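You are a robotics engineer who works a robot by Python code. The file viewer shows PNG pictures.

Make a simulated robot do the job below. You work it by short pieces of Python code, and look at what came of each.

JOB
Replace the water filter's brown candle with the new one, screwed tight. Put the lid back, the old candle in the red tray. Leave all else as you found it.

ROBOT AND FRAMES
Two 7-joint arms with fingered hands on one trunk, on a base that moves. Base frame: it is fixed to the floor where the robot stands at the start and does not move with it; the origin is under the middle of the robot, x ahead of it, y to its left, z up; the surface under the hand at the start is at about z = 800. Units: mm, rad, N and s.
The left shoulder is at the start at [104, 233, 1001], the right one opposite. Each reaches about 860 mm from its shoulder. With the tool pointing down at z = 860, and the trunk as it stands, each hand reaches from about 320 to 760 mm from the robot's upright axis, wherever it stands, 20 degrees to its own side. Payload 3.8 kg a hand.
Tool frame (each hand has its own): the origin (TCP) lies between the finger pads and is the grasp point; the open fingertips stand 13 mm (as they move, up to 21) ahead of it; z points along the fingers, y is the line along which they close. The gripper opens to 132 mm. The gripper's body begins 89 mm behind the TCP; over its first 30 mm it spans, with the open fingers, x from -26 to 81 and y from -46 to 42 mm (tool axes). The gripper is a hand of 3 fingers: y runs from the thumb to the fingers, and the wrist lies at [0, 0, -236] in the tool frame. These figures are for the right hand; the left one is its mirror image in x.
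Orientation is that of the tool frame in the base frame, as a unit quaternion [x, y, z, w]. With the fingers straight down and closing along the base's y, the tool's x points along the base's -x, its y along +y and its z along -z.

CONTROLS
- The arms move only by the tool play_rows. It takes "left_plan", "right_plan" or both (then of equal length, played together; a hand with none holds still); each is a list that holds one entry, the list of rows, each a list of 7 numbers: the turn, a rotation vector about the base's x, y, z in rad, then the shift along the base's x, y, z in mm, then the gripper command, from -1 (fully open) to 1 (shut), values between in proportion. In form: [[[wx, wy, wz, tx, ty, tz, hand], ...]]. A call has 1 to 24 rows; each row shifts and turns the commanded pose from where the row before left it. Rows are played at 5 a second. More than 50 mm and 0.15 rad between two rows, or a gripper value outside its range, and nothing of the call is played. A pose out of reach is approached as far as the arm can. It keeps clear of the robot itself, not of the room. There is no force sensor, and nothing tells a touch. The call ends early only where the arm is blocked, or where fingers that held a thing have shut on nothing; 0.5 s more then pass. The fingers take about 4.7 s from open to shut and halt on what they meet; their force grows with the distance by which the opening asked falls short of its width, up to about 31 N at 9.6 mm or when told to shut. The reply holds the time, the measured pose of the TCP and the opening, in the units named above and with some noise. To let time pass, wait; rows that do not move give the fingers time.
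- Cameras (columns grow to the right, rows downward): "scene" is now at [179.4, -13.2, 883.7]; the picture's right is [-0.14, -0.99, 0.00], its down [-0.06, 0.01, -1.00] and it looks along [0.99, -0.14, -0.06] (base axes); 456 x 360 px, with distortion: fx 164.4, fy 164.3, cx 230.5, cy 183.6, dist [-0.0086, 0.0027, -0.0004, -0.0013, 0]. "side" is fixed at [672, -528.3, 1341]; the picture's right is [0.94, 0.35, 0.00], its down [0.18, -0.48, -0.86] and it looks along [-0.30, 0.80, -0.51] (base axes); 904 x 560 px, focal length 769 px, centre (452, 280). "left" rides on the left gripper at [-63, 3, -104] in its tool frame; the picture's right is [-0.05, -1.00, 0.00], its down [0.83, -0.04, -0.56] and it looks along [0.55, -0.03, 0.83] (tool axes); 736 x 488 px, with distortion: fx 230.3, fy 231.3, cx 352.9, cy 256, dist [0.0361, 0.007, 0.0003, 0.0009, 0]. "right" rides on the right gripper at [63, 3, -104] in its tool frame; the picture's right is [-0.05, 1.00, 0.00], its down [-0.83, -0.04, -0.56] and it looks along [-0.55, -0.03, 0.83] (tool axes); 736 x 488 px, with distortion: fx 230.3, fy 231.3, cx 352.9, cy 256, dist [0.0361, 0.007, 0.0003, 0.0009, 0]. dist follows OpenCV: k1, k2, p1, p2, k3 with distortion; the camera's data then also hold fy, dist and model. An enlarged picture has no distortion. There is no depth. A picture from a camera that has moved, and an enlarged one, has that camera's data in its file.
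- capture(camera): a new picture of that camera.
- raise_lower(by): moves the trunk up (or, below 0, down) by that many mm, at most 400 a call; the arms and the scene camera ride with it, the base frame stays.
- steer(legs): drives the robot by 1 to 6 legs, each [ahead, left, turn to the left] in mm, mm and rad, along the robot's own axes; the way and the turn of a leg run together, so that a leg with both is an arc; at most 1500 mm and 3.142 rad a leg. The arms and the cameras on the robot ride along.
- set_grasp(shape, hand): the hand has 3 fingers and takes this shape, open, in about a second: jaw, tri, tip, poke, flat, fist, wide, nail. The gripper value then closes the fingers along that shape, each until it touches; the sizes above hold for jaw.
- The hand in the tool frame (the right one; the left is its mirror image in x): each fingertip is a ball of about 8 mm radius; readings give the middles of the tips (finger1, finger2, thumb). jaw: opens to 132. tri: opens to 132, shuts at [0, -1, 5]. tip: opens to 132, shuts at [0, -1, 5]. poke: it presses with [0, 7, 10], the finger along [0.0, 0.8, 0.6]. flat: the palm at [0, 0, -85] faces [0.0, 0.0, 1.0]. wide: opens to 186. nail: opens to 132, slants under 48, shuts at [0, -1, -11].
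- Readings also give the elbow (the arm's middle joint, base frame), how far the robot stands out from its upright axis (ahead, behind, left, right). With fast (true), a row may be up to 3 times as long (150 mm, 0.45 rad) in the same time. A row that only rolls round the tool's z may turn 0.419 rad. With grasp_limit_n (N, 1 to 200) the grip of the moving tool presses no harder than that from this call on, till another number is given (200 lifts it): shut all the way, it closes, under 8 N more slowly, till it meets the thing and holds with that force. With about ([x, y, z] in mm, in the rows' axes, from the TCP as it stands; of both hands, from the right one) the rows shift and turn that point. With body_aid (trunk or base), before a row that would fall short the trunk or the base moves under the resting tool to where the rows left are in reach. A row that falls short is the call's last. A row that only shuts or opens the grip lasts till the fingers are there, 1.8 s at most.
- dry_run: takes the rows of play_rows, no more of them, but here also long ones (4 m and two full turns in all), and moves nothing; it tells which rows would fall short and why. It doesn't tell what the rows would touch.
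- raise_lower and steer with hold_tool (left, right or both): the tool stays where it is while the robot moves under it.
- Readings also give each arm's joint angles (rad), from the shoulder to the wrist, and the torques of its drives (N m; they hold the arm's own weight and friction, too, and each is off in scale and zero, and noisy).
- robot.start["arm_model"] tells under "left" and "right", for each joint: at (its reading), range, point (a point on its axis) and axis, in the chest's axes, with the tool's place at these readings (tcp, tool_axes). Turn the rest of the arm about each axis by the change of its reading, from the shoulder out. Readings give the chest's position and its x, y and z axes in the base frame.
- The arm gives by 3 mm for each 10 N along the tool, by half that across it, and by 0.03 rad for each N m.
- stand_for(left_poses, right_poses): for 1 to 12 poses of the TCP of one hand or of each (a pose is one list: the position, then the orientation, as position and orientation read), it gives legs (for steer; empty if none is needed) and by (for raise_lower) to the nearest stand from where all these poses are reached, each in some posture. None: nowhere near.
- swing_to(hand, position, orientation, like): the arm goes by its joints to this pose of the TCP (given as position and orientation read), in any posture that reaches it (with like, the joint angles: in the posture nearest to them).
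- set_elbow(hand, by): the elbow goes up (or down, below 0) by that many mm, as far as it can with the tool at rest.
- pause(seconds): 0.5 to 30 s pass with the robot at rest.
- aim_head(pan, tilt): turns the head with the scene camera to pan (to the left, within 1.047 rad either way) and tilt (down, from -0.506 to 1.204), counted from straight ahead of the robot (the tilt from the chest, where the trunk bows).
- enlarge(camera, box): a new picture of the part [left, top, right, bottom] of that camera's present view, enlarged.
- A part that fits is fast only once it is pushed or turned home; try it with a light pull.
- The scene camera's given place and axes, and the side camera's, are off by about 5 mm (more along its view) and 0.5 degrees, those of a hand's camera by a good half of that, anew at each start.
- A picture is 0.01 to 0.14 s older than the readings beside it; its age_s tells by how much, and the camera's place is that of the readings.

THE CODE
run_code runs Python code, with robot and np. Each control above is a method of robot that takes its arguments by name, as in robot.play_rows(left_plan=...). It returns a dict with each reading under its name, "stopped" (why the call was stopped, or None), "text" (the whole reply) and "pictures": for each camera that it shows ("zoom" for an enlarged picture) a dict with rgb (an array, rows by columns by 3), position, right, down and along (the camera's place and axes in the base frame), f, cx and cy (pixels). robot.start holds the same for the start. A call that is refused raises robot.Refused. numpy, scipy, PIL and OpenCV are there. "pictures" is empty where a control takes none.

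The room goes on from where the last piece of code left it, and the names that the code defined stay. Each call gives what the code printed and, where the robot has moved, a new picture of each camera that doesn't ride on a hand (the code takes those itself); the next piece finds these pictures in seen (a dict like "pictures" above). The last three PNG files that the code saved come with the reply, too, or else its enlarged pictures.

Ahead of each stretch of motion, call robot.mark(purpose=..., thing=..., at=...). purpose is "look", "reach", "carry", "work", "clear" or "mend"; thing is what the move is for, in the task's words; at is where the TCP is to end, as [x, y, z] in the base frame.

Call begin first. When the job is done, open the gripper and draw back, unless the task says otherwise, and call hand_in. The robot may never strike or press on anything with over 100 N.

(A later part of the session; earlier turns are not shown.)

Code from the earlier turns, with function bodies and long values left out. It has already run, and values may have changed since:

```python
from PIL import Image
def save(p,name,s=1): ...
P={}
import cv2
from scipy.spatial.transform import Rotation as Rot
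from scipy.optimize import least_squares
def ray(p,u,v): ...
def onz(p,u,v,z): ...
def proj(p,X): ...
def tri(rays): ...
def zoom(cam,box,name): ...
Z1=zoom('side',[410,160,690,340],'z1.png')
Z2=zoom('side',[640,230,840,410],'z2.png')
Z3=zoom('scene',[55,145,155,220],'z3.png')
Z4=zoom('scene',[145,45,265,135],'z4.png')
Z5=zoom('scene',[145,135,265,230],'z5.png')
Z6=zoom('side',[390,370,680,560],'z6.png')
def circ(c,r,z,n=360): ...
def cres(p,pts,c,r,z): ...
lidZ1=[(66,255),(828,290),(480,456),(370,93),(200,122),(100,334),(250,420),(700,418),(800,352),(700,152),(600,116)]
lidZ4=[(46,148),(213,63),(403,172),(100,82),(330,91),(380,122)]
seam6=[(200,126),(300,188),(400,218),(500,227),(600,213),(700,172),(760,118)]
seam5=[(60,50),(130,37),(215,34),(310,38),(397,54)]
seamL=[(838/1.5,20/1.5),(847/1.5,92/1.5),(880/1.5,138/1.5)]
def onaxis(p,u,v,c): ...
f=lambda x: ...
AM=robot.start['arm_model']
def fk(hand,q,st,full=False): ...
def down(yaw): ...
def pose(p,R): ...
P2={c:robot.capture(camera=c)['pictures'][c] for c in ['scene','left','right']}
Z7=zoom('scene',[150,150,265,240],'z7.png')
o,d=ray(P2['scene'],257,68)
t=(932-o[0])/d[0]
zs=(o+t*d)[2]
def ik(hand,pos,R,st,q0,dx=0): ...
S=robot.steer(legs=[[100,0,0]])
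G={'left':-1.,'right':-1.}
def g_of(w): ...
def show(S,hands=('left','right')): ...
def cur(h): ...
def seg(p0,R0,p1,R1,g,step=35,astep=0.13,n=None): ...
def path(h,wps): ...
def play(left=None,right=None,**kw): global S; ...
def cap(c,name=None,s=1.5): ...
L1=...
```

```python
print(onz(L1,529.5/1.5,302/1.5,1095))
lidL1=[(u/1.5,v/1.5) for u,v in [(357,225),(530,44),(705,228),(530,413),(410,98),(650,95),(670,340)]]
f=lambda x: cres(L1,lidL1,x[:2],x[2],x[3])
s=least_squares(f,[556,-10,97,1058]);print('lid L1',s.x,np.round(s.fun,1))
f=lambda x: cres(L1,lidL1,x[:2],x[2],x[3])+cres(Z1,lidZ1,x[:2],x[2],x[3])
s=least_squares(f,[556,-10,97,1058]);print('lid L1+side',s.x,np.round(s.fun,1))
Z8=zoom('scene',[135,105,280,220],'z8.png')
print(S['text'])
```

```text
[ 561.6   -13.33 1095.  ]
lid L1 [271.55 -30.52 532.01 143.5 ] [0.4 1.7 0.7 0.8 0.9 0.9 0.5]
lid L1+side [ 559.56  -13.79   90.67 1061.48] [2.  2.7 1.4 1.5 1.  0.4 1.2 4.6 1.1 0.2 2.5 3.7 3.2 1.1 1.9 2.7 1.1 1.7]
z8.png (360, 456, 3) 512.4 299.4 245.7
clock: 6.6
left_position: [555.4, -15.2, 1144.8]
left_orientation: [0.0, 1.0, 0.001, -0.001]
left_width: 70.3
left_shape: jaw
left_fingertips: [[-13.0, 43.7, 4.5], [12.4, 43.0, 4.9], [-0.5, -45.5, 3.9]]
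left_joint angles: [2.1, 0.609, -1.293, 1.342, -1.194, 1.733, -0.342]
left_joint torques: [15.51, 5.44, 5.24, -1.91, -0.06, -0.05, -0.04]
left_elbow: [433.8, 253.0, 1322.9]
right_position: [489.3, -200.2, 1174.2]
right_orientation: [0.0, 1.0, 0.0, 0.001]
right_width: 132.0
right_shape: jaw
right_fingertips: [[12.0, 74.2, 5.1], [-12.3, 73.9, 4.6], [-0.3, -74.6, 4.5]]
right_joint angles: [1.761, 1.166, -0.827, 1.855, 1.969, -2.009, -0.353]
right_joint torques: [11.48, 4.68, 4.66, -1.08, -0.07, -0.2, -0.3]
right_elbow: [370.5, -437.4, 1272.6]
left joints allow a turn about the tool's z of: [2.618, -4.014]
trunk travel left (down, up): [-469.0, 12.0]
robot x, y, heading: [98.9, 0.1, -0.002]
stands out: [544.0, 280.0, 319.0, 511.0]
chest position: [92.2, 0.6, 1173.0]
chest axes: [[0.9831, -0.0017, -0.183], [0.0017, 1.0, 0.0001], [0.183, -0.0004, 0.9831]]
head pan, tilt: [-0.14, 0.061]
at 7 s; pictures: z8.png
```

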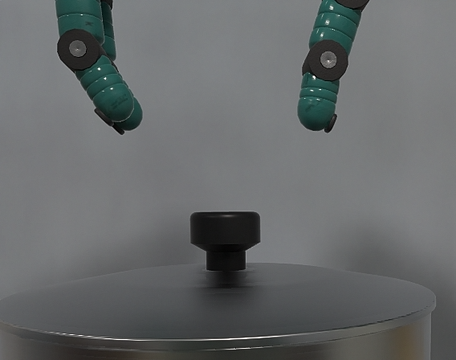

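```python
def tips(h,S_=None):
    S_=S_ or S
    return np.array(S_[h+'_position'])+Rot.from_quat(S_[h+'_orientation']).apply(np.array(S_[h+'_fingertips']))
def overlay(p,name,pts=(),balls=(),curves=(),s=1):
    im=cv2.resize(p['rgb'].copy(),None,fx=s,fy=s,interpolation=cv2.INTER_CUBIC)
    for X in pts:
        u=proj(p,X)[0]*s;cv2.drawMarker(im,(int(round(u[0])),int(round(u[1]))),(255,255,0),cv2.MARKER_CROSS,9,1)
    curves=list(curves)
    for X in balls:
        d=X-p['position'];d/=np.linalg.norm(d);a=np.cross(d,[0.3,0.2,1]);a/=np.linalg.norm(a);b=np.cross(d,a);t=np.linspace(0,6.283,40)
        curves.append(X+8*(np.outer(np.cos(t),a)+np.outer(np.sin(t),b)))
    for C in curves:
        cv2.polylines(im,[np.round(proj(p,C)*s*8).astype(np.int32)],False,(255,60,60),1,cv2.LINE_AA,3)
    Image.fromarray(im).save(name)
def zm(cam,box): return robot.enlarge(camera=cam,box=box)['pictures']['zoom']
Za=zm('side',[470,90,650,250]);overlay(Za,'a.png',balls=tips('left'))
Zb=zm('left',[230,150,470,300]);overlay(Zb,'b.png',balls=tips('left'),s=1.5)
overlay(Z8,'c.png',balls=tips('left'),s=2)
```

```text
at 7 s; pictures: a.png, b.png, c.png
```

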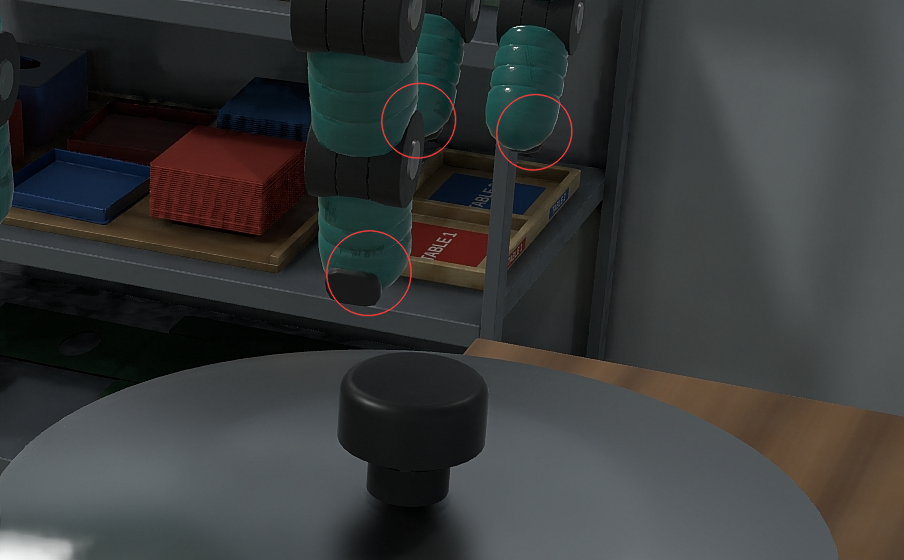

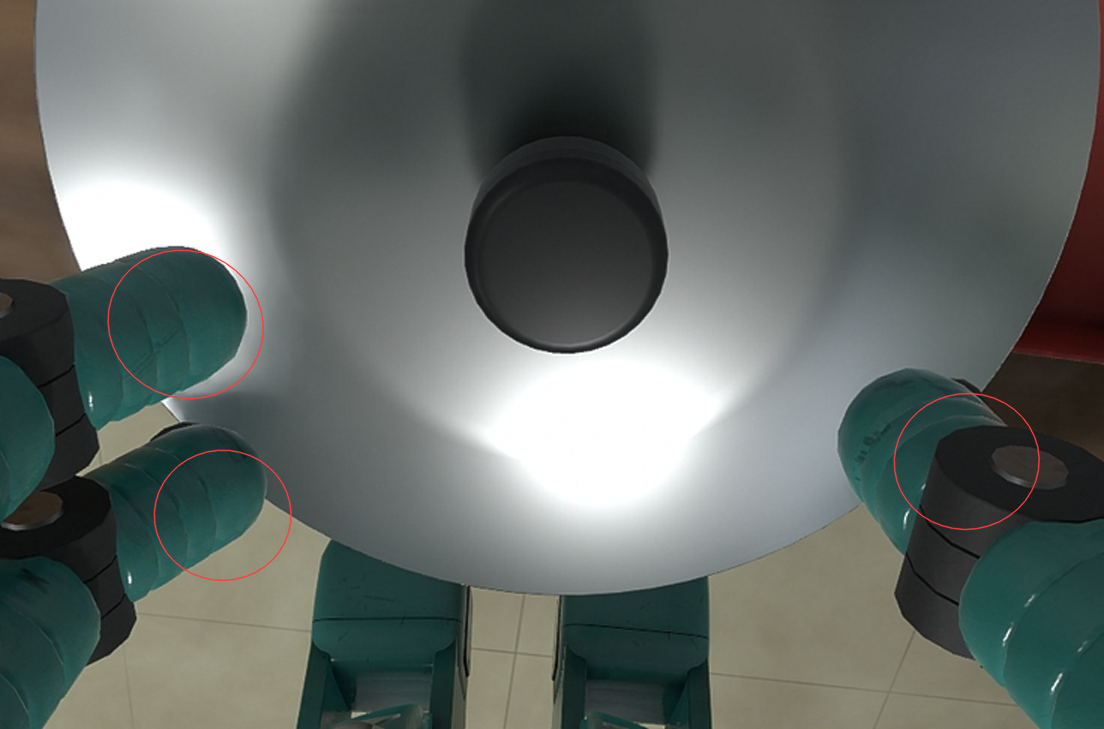

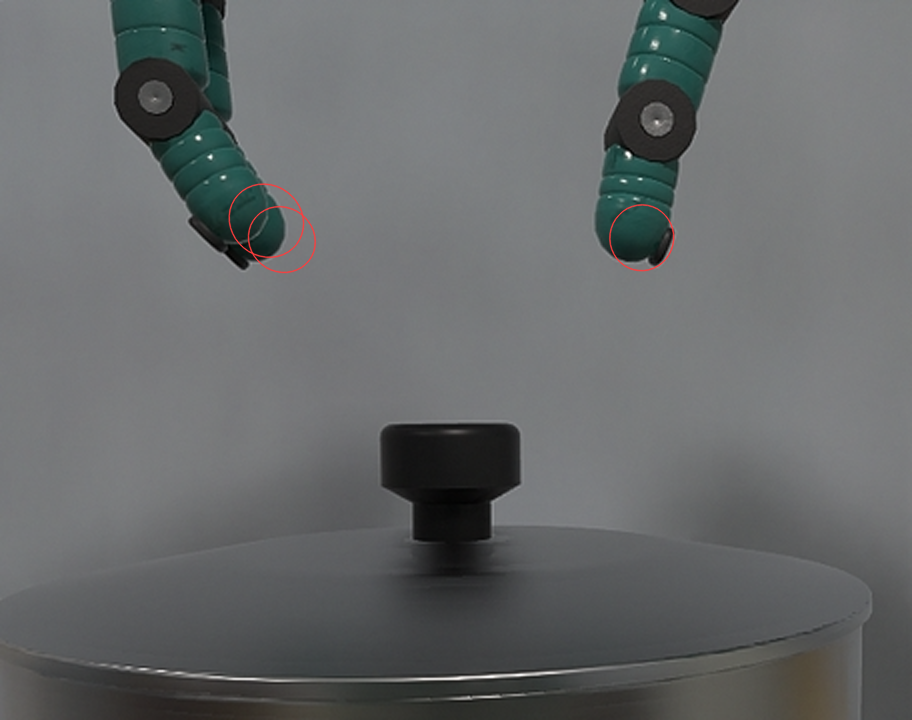

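```python
robot.mark(purpose="reach",thing="lid",at=[557.5,-16.5,1091])
rows=path('left',[([557.5,-16.5,1091],down(0),g_of(52),14)])+[[0,0,0,0,0,0,1.0]]
play(left=rows,grasp_limit_n=25)
Za=zm('side',[470,120,650,280]);overlay(Za,'a.png',balls=tips('left'))
Zb=zm('left',[230,150,470,300]);overlay(Zb,'b.png',balls=tips('left'),s=1)
```

```text
t 9.8 stopped None
left [557.1, -13.0, 1091.6] yaw/tilt [-0.0, 0.002, 0.002] w 22.3 tips [[-12.0, 13.4, 5.4], [11.8, 14.1, 5.5], [0.3, -24.9, 3.5]] 
   q [2.018, 0.613, -1.326, 1.424, -1.253, 1.646, -0.311] tau [16.79, 5.03, 6.14, -1.89, -0.01, 0.11, -0.07] elb [440.4, 260.9, 1298.2]
at 10 s; pictures: scene, side, a.png, b.png
```

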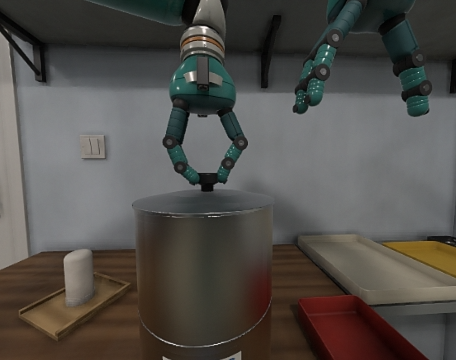

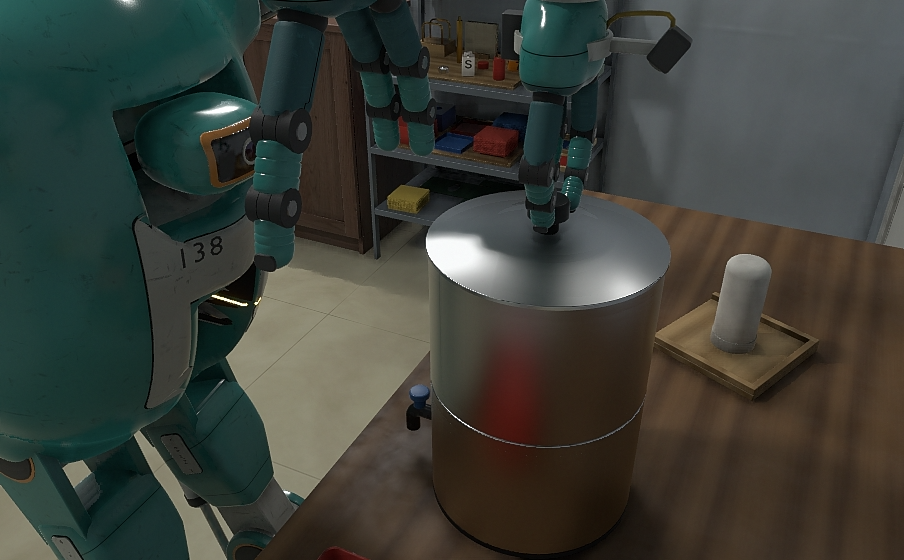

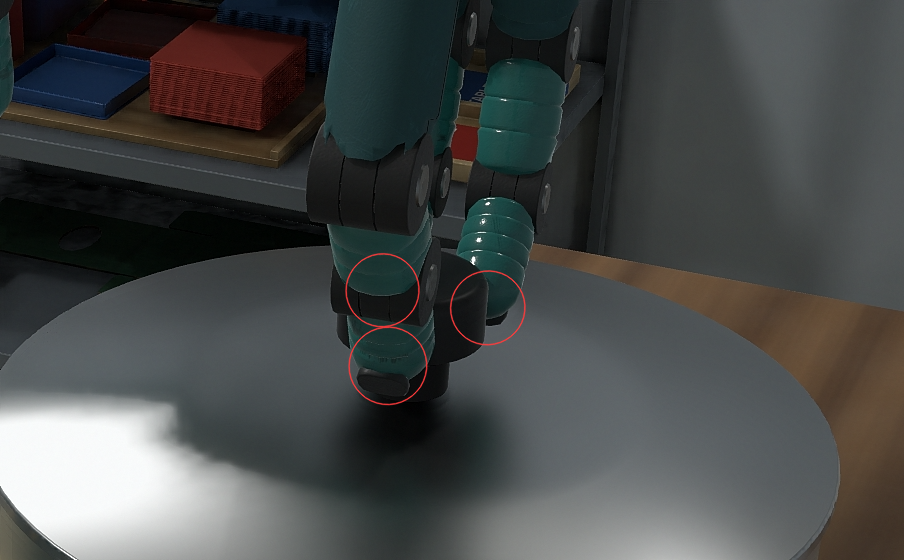

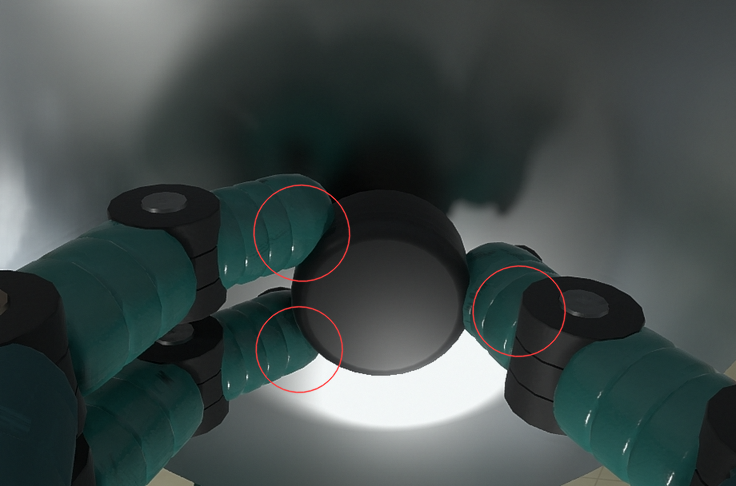

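```python
LIDGRASP=cur('left')[0].copy(); LIDTIPS=S['left_fingertips']; Lg=cap('left')
robot.mark(purpose="carry",thing="lid",at=[512,240,840])
play(left=[[0,0,0,0,0,6,1],[0,0,0,0,0,10,1],[0,0,0,0,0,14,1],[0,0,0,0,0,18,1]])
Z9=zoom('scene',[120,120,290,250],'a.png')
Z10=zoom('side',[400,110,710,330],'b.png')
```

```text
t 11.1 stopped None
left [556.5, -12.9, 1139.0] yaw/tilt [-0.002, 0.002, 0.0] w 21.8 tips [[-12.0, 13.4, 5.4], [11.8, 14.1, 5.5], [0.3, -24.9, 3.5]] 
   q [2.096, 0.611, -1.309, 1.342, -1.194, 1.717, -0.351] tau [17.18, 5.14, 6.65, -1.99, 0.04, -0.01, 0.07] elb [431.3, 252.3, 1320.8]
a.png (360, 456, 3) 439.8 295.9 175.9
b.png (560, 904, 3) 1958.2 189.8 432.7
at 11 s; pictures: scene, side, a.png, b.png
```

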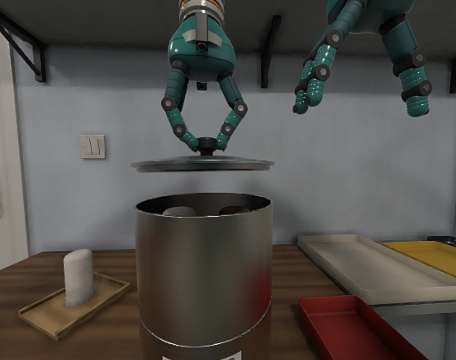

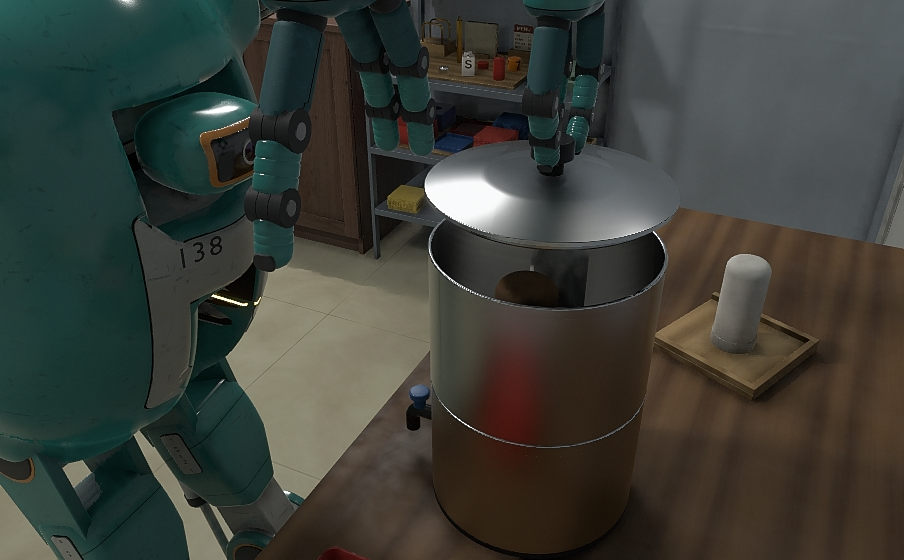

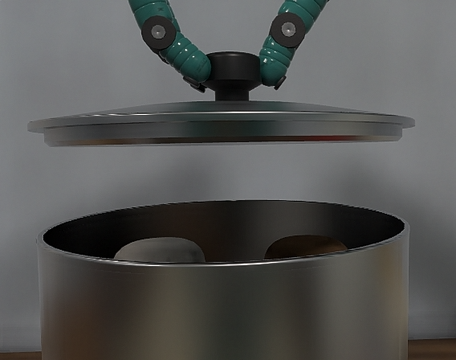

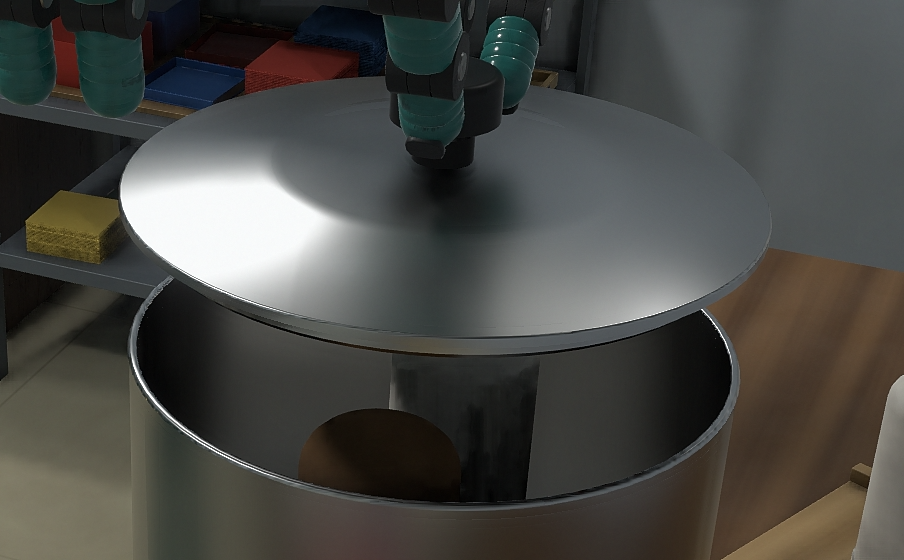

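```python
print('corner',tri([ray(P['right'],377/1.5,199/1.5),ray(P2['right'],431/1.5,181/1.5),ray(P['left'],1065/1.5,311/1.5),ray(P2['left'],885/1.5,265/1.5),ray(L1,724/1.5,372/1.5)]))
def spline(h,pts,g,step=30,yaws=None,astep=0.14,tail=()):
    # smooth path through pts; yaw (about vertical) reached by the end
    from scipy.interpolate import PchipInterpolator
    p,R=cur(h);Q=np.vstack([p,np.array(pts,float)]);s=np.r_[0,np.cumsum(np.linalg.norm(np.diff(Q,axis=0),axis=1))]
    F=PchipInterpolator(s,Q);Y=PchipInterpolator(s,np.r_[0,yaws] if yaws is not None else np.zeros(len(s)))
    n=int(np.ceil(s[-1]/step))
    while True:
        u=np.linspace(0,1,n+1);u=0.6*u+0.4*(0.5-0.5*np.cos(np.pi*u));X=F(u*s[-1]);W=Y(u*s[-1])
        if np.abs(np.diff(W)).max()<=astep and np.linalg.norm(np.diff(X,axis=0),axis=1).max()<=48: break
        n+=1
    return [[0,0,float(w),*map(float,d),float(g)] for w,d in zip(np.diff(W),np.diff(X,axis=0))]
play(left=spline('left',[[540,110,1142],[520,215,1105],[513,240,1010],[513,240,862]],1,28))
Z9=zoom('scene',[0,220,180,360],'a.png')
L2=cap('left','left.png');R2=cap('right','right.png')
```

```text
corner (array([ 354.43, -314.53,  797.68]), [0.8, 1.7, 1.3, 2.6, 3.7])
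t 15.1 stopped None
left [514.0, 241.9, 860.7] yaw/tilt [0.0, 0.002, -0.0] w 21.8 tips [[-12.0, 13.4, 5.4], [11.8, 14.1, 5.5], [0.3, -24.9, 3.5]] 
   q [1.463, 1.236, -1.487, 1.983, -1.642, 1.246, -0.496] tau [13.98, 5.99, 6.79, 1.01, -0.06, -0.02, 0.03] elb [357.1, 477.0, 1197.4]
a.png (360, 456, 3) 415.9 583.7 -91.2
at 15 s; pictures: scene, side, a.png, left.png, right.png
```

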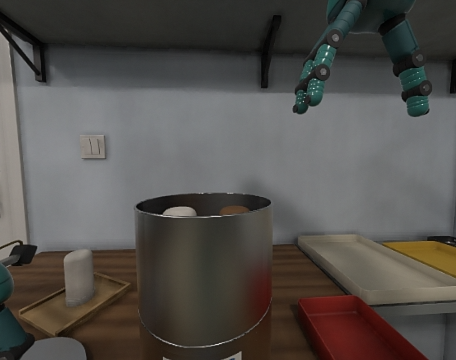

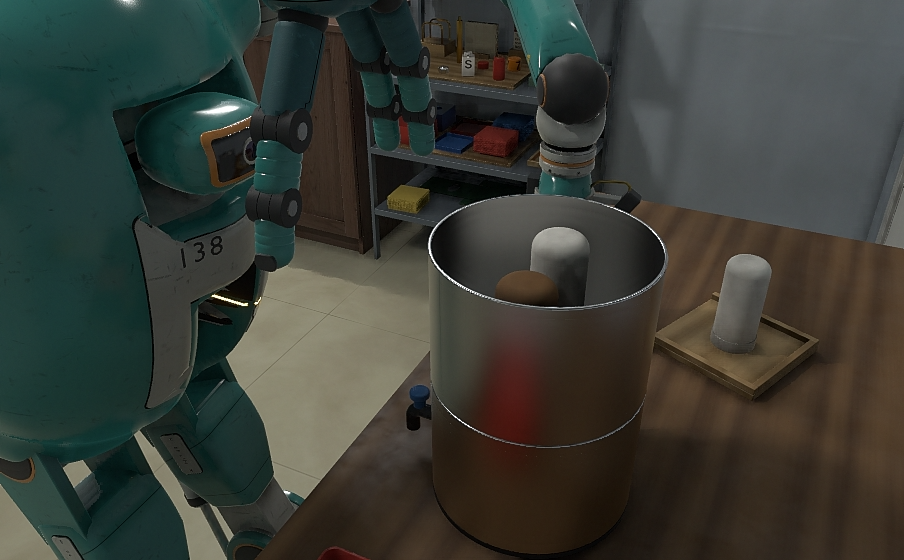

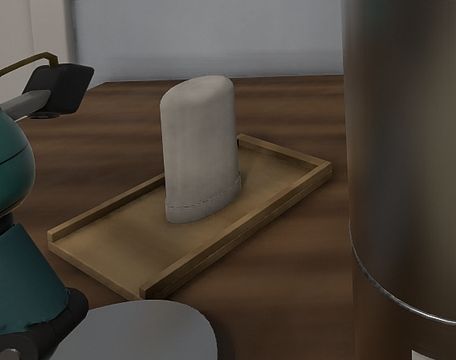

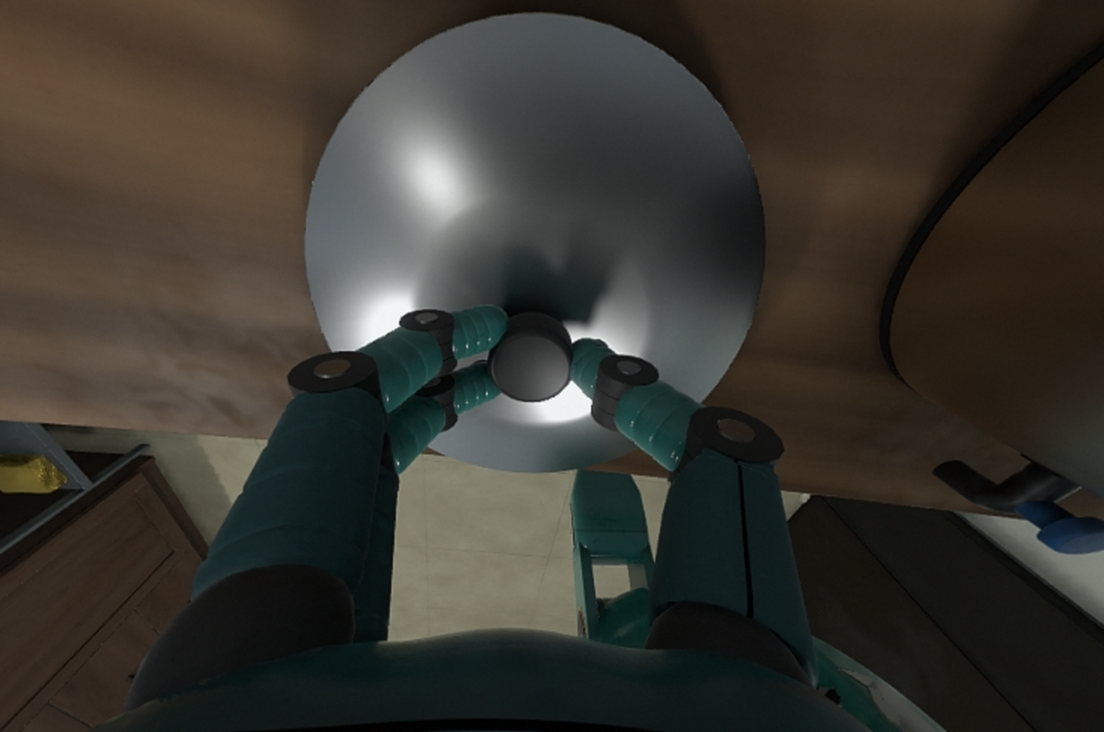

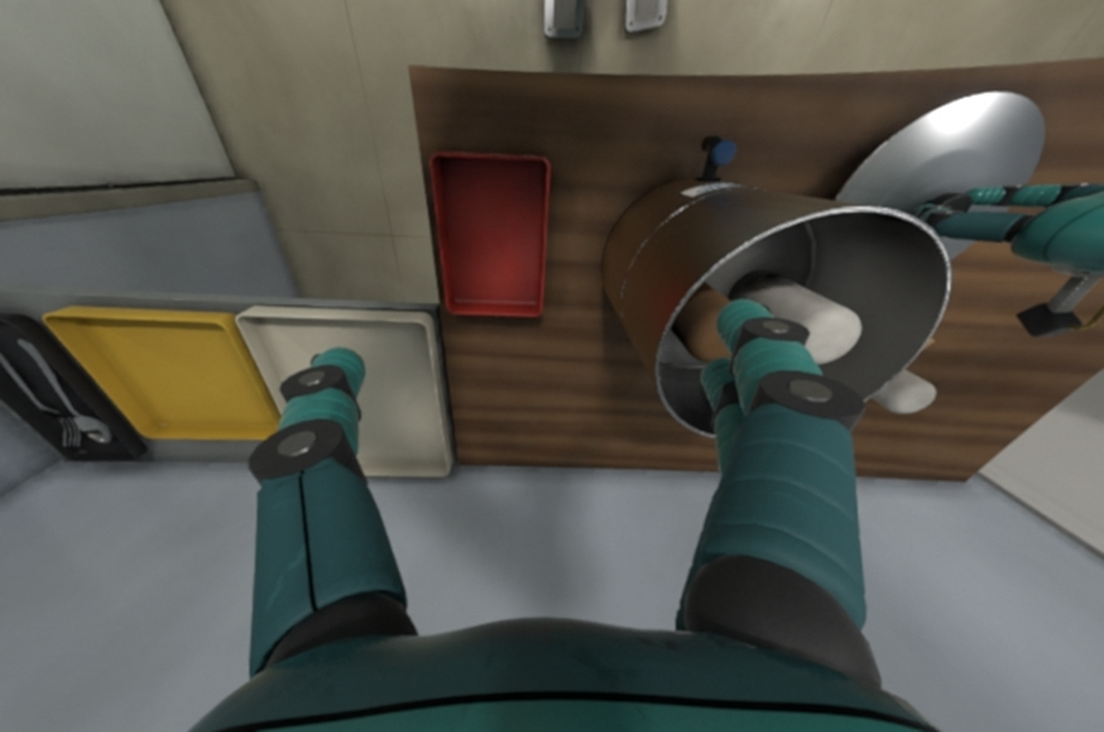

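```python
play(left=[[0,0,0,0,0,-9,1],[0,0,0,0,0,-6,1],[0,0,0,0,0,-4,1],[0,0,0,0,0,-3,1]])
Z11=zoom('scene',[125,160,285,260],'a.png');save(Z11,'a.png',2)
Z12=zoom('side',[410,170,690,330],'b.png')
Z13=zoom('right',[400,110,660,310],'c.png')
```

```text
t 16.2 stopped None
left [513.8, 239.8, 844.0] yaw/tilt [0.0, 0.0, 0.002] w 21.8 tips [[-12.0, 13.4, 5.4], [11.8, 14.1, 5.5], [0.3, -24.9, 3.5]] 
   q [1.431, 1.21, -1.497, 1.963, -1.679, 1.22, -0.489] tau [10.63, 3.95, 4.71, -0.19, 0.0, -0.35, 0.0] elb [360.3, 471.9, 1183.8]
a.png (360, 456, 3) 467.2 300.3 104.3
b.png (560, 904, 3) 2483.7 135.6 376.9
c.png (486, 736, 3) 569.8 -42.1 353.8
at 16 s; pictures: scene, side, a.png, b.png, c.png
```

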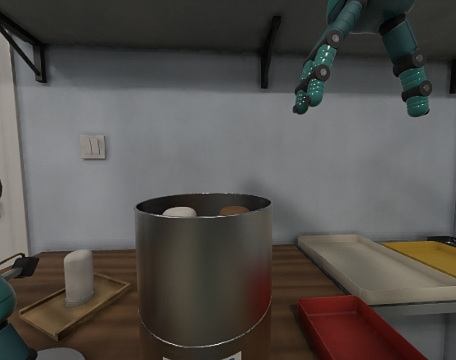

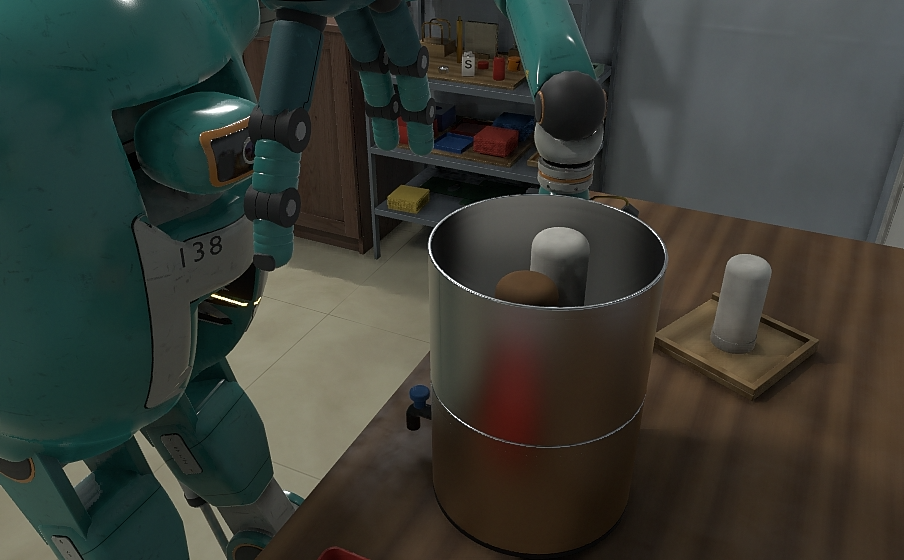

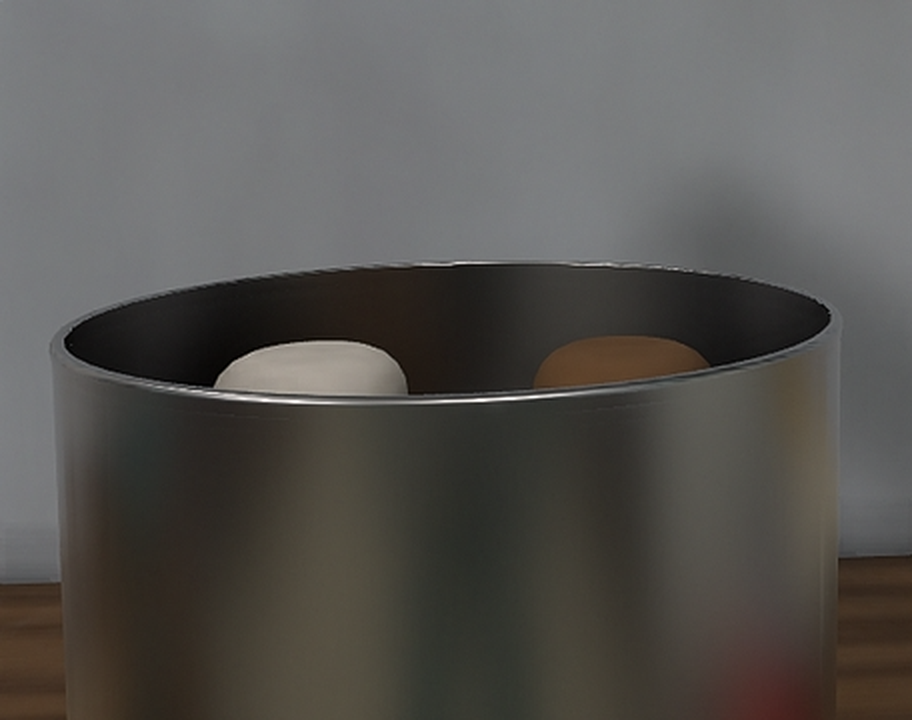

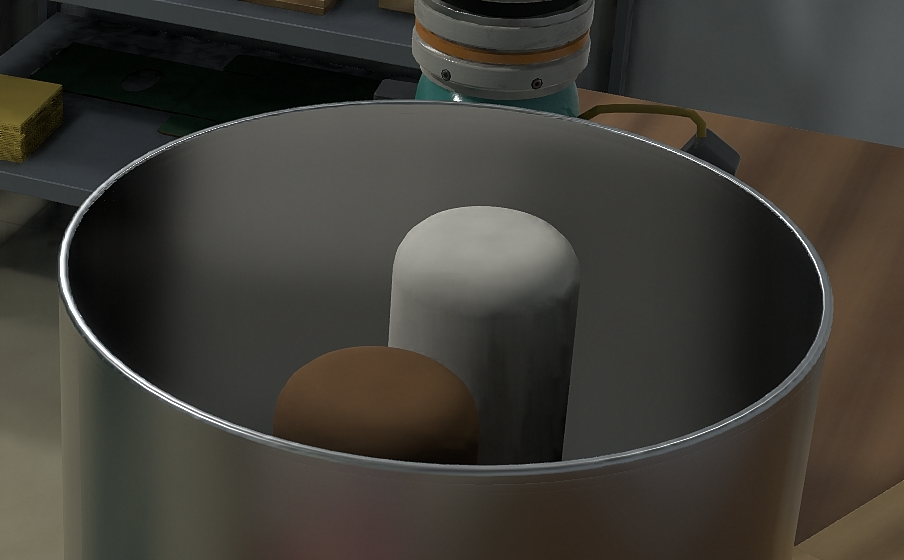

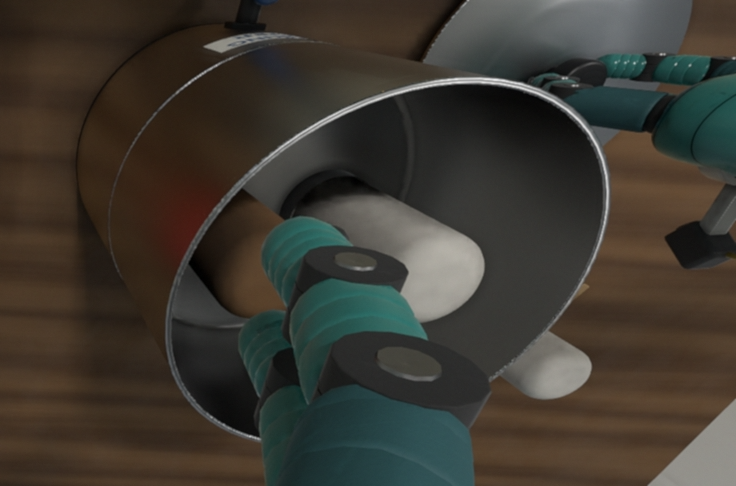

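```python
LIDREST=cur('left')[0].copy()
print('brown top',tri([ray(Z12,377,378),ray(Z11,622/2,345/2)]))
print('white top',tri([ray(Z12,486,234),ray(Z11,312/2,349/2)]))
rim12=[(64,265),(828,300),(480,470),(385,101),(200,127),(100,346),(250,435),(700,435),(800,375),(700,162),(600,124)]
rim11=[(u/2,v/2) for u,v in [(58,348),(440,400),(835,318),(500,262),(200,391),(700,376),(200,287),(750,280)]]
f=lambda x: cres(Z12,rim12,x[:2],x[2],x[3])+cres(Z11,rim11,x[:2],x[2],x[3])
s=least_squares(f,[556,-14,92,1058]);print('rim',s.x,np.round(s.fun,1))
f=lambda x: cres(Z12,rim12,[x[0],-16.7],x[1],x[2])
s=least_squares(f,[556,92,1058]);print('rim side',s.x,np.round(s.fun,1))
for z in [1040,1045,1050]: print(onz(Z12,377,378,z),onz(Z12,486,234,z))
f=lambda x: cres(Z11,rim11,x[:2],91,x[2])
s=least_squares(f,[556,-14,1058]);print('rim scene',s.x,np.round(s.fun,1))
print('diam',(580-393)/2483.7*((np.array([555,25,1035])-Z12['position'])@Z12['along']))
print(S['text'])
```

```text
brown top (array([ 550.5 ,  -52.92, 1043.75]), [3.8, 3.8])
white top (array([ 557.  ,   29.7 , 1042.81]), [2.6, 2.6])
rim [ 550.06  -11.53   94.7  1053.05] [7.3 2.  4.8 1.9 1.3 8.3 6.  3.2 0.6 3.  3.1 1.5 2.5 5.4 0.2 1.6 2.9 1.9 0.6]
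rim side [ 556.64   90.03 1061.12] [0.6 0.5 0.4 0.2 1.  0.2 0.6 0.1 0.2 0.2 0.3]
[ 548.71  -39.75 1040.  ] [ 555.3    40.46 1040.  ]
[ 550.76  -47.87 1045.  ] [ 557.24   31.02 1045.  ]
[ 552.81  -55.99 1050.  ] [ 559.18   21.57 1050.  ]
rim scene [ 538.3   -13.4  1054.44] [0.  0.2 0.  0.5 0.1 0.1 0.7 0.6]
diam 47.94657488021903
clock: 16.2
left_position: [513.8, 239.8, 844.0]
left_orientation: [0.0, 1.0, 0.001, 0.0]
left_width: 21.8
left_shape: jaw
left_fingertips: [[-12.0, 13.4, 5.4], [11.8, 14.1, 5.5], [0.3, -24.9, 3.5]]
left_joint angles: [1.431, 1.21, -1.497, 1.963, -1.679, 1.22, -0.489]
left_joint torques: [10.63, 3.95, 4.71, -0.19, 0.0, -0.35, 0.0]
left_elbow: [360.3, 471.9, 1183.8]
right_position: [489.2, -199.9, 1175.2]
right_orientation: [0.0, 1.0, 0.0, 0.002]
right_width: 132.0
right_shape: jaw
right_fingertips: [[12.0, 74.2, 5.1], [-12.3, 73.9, 4.6], [-0.3, -74.6, 4.5]]
right_joint angles: [1.758, 1.166, -0.829, 1.855, 1.969, -2.007, -0.354]
right_joint torques: [11.37, 3.71, 4.4, -1.21, -0.17, -0.2, -0.28]
right_elbow: [373.4, -441.2, 1273.3]
left joints allow a turn about the tool's z of: [2.443, -3.491]
trunk travel left (down, up): [-469.0, 12.0]
robot x, y, heading: [98.8, 0.1, -0.002]
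stands out: [503.0, 280.0, 546.0, 512.0]
chest position: [90.8, 0.6, 1174.0]
chest axes: [[0.9835, -0.0016, -0.1808], [0.0017, 1.0, 0.0002], [0.1808, -0.0005, 0.9835]]
head pan, tilt: [-0.14, 0.061]
at 16 s; pictures: none, as the robot has not moved
```

```python
CAMS=['side','scene','left','right']
def fix(p,c6):
    B=np.array([p['right'],p['down'],p['along']]).T
    B2=B@Rot.from_rotvec(c6[3:]).as_matrix()
    q=dict(p);q['position']=np.array(p['position'])+B@c6[:3];q['right'],q['down'],q['along']=B2.T;return q
sc=lambda L,s:[(u/s,v/s) for u,v in L]
Zs=dict(P['side']);k=560/160;Zs.update(f=769.3*k,cx=452+(452-560)*k,cy=280+(280-170)*k)
Zl=dict(L1);Zl.update(f=Zb['f'],fy=Zb.get('fy',Zb['f']),cx=Zb['cx'],cy=Zb['cy'],dist=None)
T0=np.array([555.4,-15.2,1144.8])+down(0).apply([[-13.0,43.7,4.5],[12.4,43.0,4.9],[-0.5,-45.5,3.9]])
known=[('side',Zs,(523,115),T0[0]),('side',Zs,(364,258),T0[2]),('left',Zl,(170/1.5,320/1.5),T0[0]),('left',Zl,(200/1.5,488/1.5),T0[1]),('left',Zl,(912/1.5,440/1.5),T0[2]),('scene',Z8,(633/2,227/2),T0[2]),('scene',Z8,(233/2,211/2),T0[1]),('scene',Z8,(252/2,231/2),T0[0])]
circs={'lid':[('side',Z1,lidZ1),('scene',Z4,lidZ4),('left',L1,lidL1),('scene',Z7,[(27,172),(414,165),(220,189)]),('left',P2['left'],sc([(758,40),(775,120),(860,170),(950,148),(1050,95)],1.5)),('right',P2['right'],sc([(640,462),(660,500),(878,405),(850,368)],1.5))],
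 'rim':[('side',Z12,rim12),('scene',Z11,rim11),('right',Z13,[(169,330),(200,230),(300,136),(400,91),(480,80),(570,114),(606,195),(580,280),(200,408)])],
 'seam':[('side',Z6,seam6),('scene',Z5,seam5),('left',P['left'],seamL),('right',Z13,[(110,225),(130,148),(190,84)])]}
pts={'knob':[('side',Z1,(449,121)),('scene',Z7,(227.5,92)),('scene',Z8,(225,212)),('left',Zl,(566/1.5,261/1.5))],
 'tap':[('side',Z6,(112,64)),('scene',Z5,(212,189)),('left',P['left'],(807/1.5,205/1.5)),('right',P['right'],(802/1.5,317/1.5)),('left',P2['left'],(698/1.5,187/1.5)),('right',P2['right'],(701/1.5,256/1.5)),('right',R2,(725/1.5,151/1.5))],
 'corner':[('right',P['right'],(377/1.5,199/1.5)),('right',P2['right'],(431/1.5,181/1.5)),('left',P['left'],(1065/1.5,311/1.5)),('left',P2['left'],(885/1.5,265/1.5)),('left',L1,(724/1.5,372/1.5)),('right',R2,(409/1.5,66/1.5))],
 'brown':[('side',Z12,(377,378)),('scene',Z11,(311,172.5))],'white':[('side',Z12,(486,234)),('scene',Z11,(156,174.5))],
 'new':[('side',Z2,(482,98)),('scene',Z3,(233,87)),('scene',Z9,(197,84))]}
cn=list(circs);pn=list(pts)
def sres(p,uvs,c,r,z):
    uv=proj(p,circ(c,r,z,721));out=[]
    for q in uvs:
        i=np.argmin(np.linalg.norm(uv[:-1]-q,axis=1));t=uv[i+1]-uv[i-1 if i else -2];t/=np.linalg.norm(t);d=np.array(q)-uv[i]
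        out.append((t[0]*d[1]-t[1]*d[0])/p['f'])
    return out
sig={'side':0.001,'scene':0.003,'left':0.005,'right':0.005}
def unpack(x):
    return {c:x[6*i:6*i+6]*[1,1,1,.001,.001,.001] for i,c in enumerate(CAMS)},x[24:26],{n:x[26+2*i:28+2*i] for i,n in enumerate(cn)},{n:x[32+3*i:35+3*i] for i,n in enumerate(pn)}
def F(x):
    C,c,cr,pp=unpack(x);r=[]
    for n in CAMS:
        k=1 if n in('side','scene') else .6
        r+=list(C[n]/(k*np.array([4,4,9,.007,.007,.007])))
    for n,p,uv,X in known: r+=list((proj(fix(p,C[n]),X)[0]-uv)/p['f']/(2.5*sig[n]))
    for m in cn:
        for n,p,uvs in circs[m]: r+=[e/sig[n] for e in sres(fix(p,C[n]),uvs,c,*cr[m])]
    for m in pn:
        for n,p,uv in pts[m]: r+=list((proj(fix(p,C[n]),pp[m])[0]-uv)/p['f']/(1.5*sig[n]))
    r+=list((pp['knob'][:2]-c)/.5)+list((c-[557.2,-16.7])/1.)+list(((pp['brown']+pp['white'])[:2]/2-c)/1.)
    return np.array(r)
x0=np.r_[np.zeros(24),557,-16,93,1064,90,1060,90,935,557,-16,1095,440,-2,865,354,-314,800,553,-56,1049,559,22,1049,720,287,916]
s=least_squares(F,x0,loss='soft_l1',diff_step=None)
CAL,c,cr,pp=unpack(s.x);print({k:np.round(v*[1,1,1,1e3,1e3,1e3],1) for k,v in CAL.items()});print(c,cr,pp);print(np.round(s.fun,1))
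p=fix(Z8,CAL['scene'])
def onx(p,u,v,x):
    o,d=ray(p,u,v);return o+d*(x-o[0])/d[0]
for nm,uv,x in [('f ball',(233,211),543),('f knuckle',(155,97),534),('f kn outer',(114,97),534),('f nail',(188,222),543),('t ball',(633,227),556),('t kn',(656,119),546),('t kn outer',(696,120),546),('t nail',(674,238),556)]:
    print(nm,onx(p,uv[0]/2,uv[1]/2,x)-[555.4,-15.2,1144.8])
```

```text
{'side': array([ 0.3,  2.1, -7.4, -5. , -0.6,  1.5]), 'scene': array([ 0.1, -2.5, 18.9, -1.1,  3.3,  3.9]), 'left': array([ 3.1,  2.9, -4.1,  0.3, -0. , -1.3]), 'right': array([-3.2,  1.9, -9.3, -1.4, -3. ,  0.7])}
[557.69 -16.76] {'lid': array([  93.9 , 1059.25]), 'rim': array([  91.15, 1055.66]), 'seam': array([ 92.72, 931.5 ])} {'knob': array([ 557.73,  -16.74, 1094.83]), 'tap': array([441.51,  -6.76, 867.21]), 'corner': array([ 352.69, -321.06,  798.92]), 'brown': array([ 554.06,  -56.2 , 1044.61]), 'white': array([ 560.67,   22.41, 1044.62]), 'new': array([722.57, 272.39, 917.8 ])}
[ 0.1  0.5 -0.8 -0.7 -0.1  0.2  0.  -0.6  2.1 -0.2  0.5  0.6  1.3  1.2 -0.8  0.1 -0.  -0.3 -1.3  0.8 -1.7 -0.3 -0.7  0.2  0.7 -0.1 -0.  -0.8  0.3 -1.1  0.8
  0.2  1.1 -0.   0.9 -0.1 -0.2 -0.3 -0.1 -0.1 -0.7 -0.  -0.  -0.1  0.6  0.1  0.1 -1.4 -2.  -0.4 -0.1 -0.4 -0.3  0.1  0.4  0.6 -0.1 -0.7  0.9 -0.2 -0.2 -0.5
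  0.  -0.1  0.5  0.6  0.2  0.2  1.1  1.2 -0.2  0.6 -0.3 -0.2  0.3  0.4 -1.1  0.1  0.1  0.2  2.1 -0.8  0.4  0.1  0.9 -0.2  0.6 -0.2  0.2  0.1  0.2 -0.2  0.4
 -0.3 -0.1  0.   0.9 -0.2 -0.4 -0.  -0.7  0.1  0.   0.1  0.2  0.   0.4  0.7 -0.1 -0.3  0.3 -0.2  0.2  0.  -0.1 -0.6 -0.3  0.3 -1.  -0.4  0.2 -0.8  0.3 -0.3
 -0.1  0.2  0.2  0.5  0.2  0.7 -0.5 -0.1 -0.1  0.8  0.4  0.7  0.1  1.2 -0.1 -0.3 -0.2  0.7  0.4  0.2  0.   0.3 -0.5 -0.  -0.2  0.3  0.7 -0.1 -0.8  0.   0.1
  0.   0.2 -0.1  0.1  0.1  0.3 -0.4  0.2  0.4 -0.  -0.2  0.1  0.3 -0.  -0.1  0.1  0.   0.5 -0.1 -0.3 -0.1]
f ball [-12.4   42.66  -5.31]
f knuckle [-21.4   55.03  14.52]
f kn outer [-21.4   62.64  14.2 ]
f nail [-12.4   51.65  -7.78]
t ball [  0.6  -43.93  -4.04]
t kn [ -9.4  -47.35  17.72]
t kn outer [ -9.4  -56.43  17.86]
t nail [  0.6  -53.65  -6.34]
at 16 s; pictures: none, as the robot has not moved
```

```python
def cap(c,name=None,s=1.5):
    p=fix(robot.capture(camera=c)['pictures'][c],CAL[c])
    if name: save(p,name,s)
    return p
def zm(cam,box,name=None,s=1):
    p=fix(robot.enlarge(camera=cam,box=box)['pictures']['zoom'],CAL[cam])
    if name: save(p,name,s)
    return p
FC=np.array([557.7,-16.8]);BC=np.array([554.1,-56.2])
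robot.mark(purpose="reach",thing="brown candle",at=[554,-56,1035])
g=g_of(70)
lrows=[[0,0,0,0,0,4,1.0]]+[[0,0,0,0,0,0,g]]*5+spline('left',[[518,240,900],[570,248,975]],g,22)
rrows=spline('right',[[545,-75,1140],[554,-56,1085]],g_of(60),16,yaws=[-1.25,-1.63])
print(len(lrows),len(rrows))
print(robot.dry_run(right_plan=[rrows])['text'])
play(left=lrows,right=rrows)
R3=cap('right');overlay(R3,'right.png',balls=tips('right'),curves=[circ(FC,91.1,1055.7),circ(BC,24,1034)],s=1.5)
Za=zm('side',[410,130,690,330]);overlay(Za,'a.png',balls=tips('right'),curves=[circ(BC,24,1034)])
Zb=zm('right',[230,130,470,300]);overlay(Zb,'b.png',balls=tips('right'),curves=[circ(FC,91.1,1055.7),circ(BC,24,1034)],s=1.5)
```

```text
13 15
every row is in reach
right fingertips at the last pose, as now bent (base frame): [[629.0, -48.0, 1080.0], [627.0, -72.0, 1080.0], [479.0, -51.0, 1081.0]]
t 19.6 stopped None
left [569.5, 246.1, 975.4] yaw/tilt [-0.002, 0.0, -0.0] w 70.2 tips [[-11.7, 43.2, 5.1], [12.4, 42.7, 4.1], [0.3, -44.6, 4.0]] 
   q [1.655, 1.237, -1.381, 1.789, -1.417, 1.463, -0.67] tau [13.76, 4.39, 6.33, -1.21, 0.01, -0.07, -0.01] elb [362.2, 459.9, 1238.3]
right [553.5, -55.6, 1084.7] yaw/tilt [-1.63, 0.004, -0.004] w 59.2 tips [[12.5, 37.0, 4.9], [-11.9, 36.5, 4.9], [0.0, -39.0, 3.6]] 
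   q [2.032, 0.817, -1.422, 1.6, 1.943, -1.576, 1.265] tau [13.86, 4.37, 5.05, -1.45, -0.12, -0.17, -0.31] elb [419.8, -323.2, 1309.7]
at 20 s; pictures: scene, side, right.png, a.png, b.png
```

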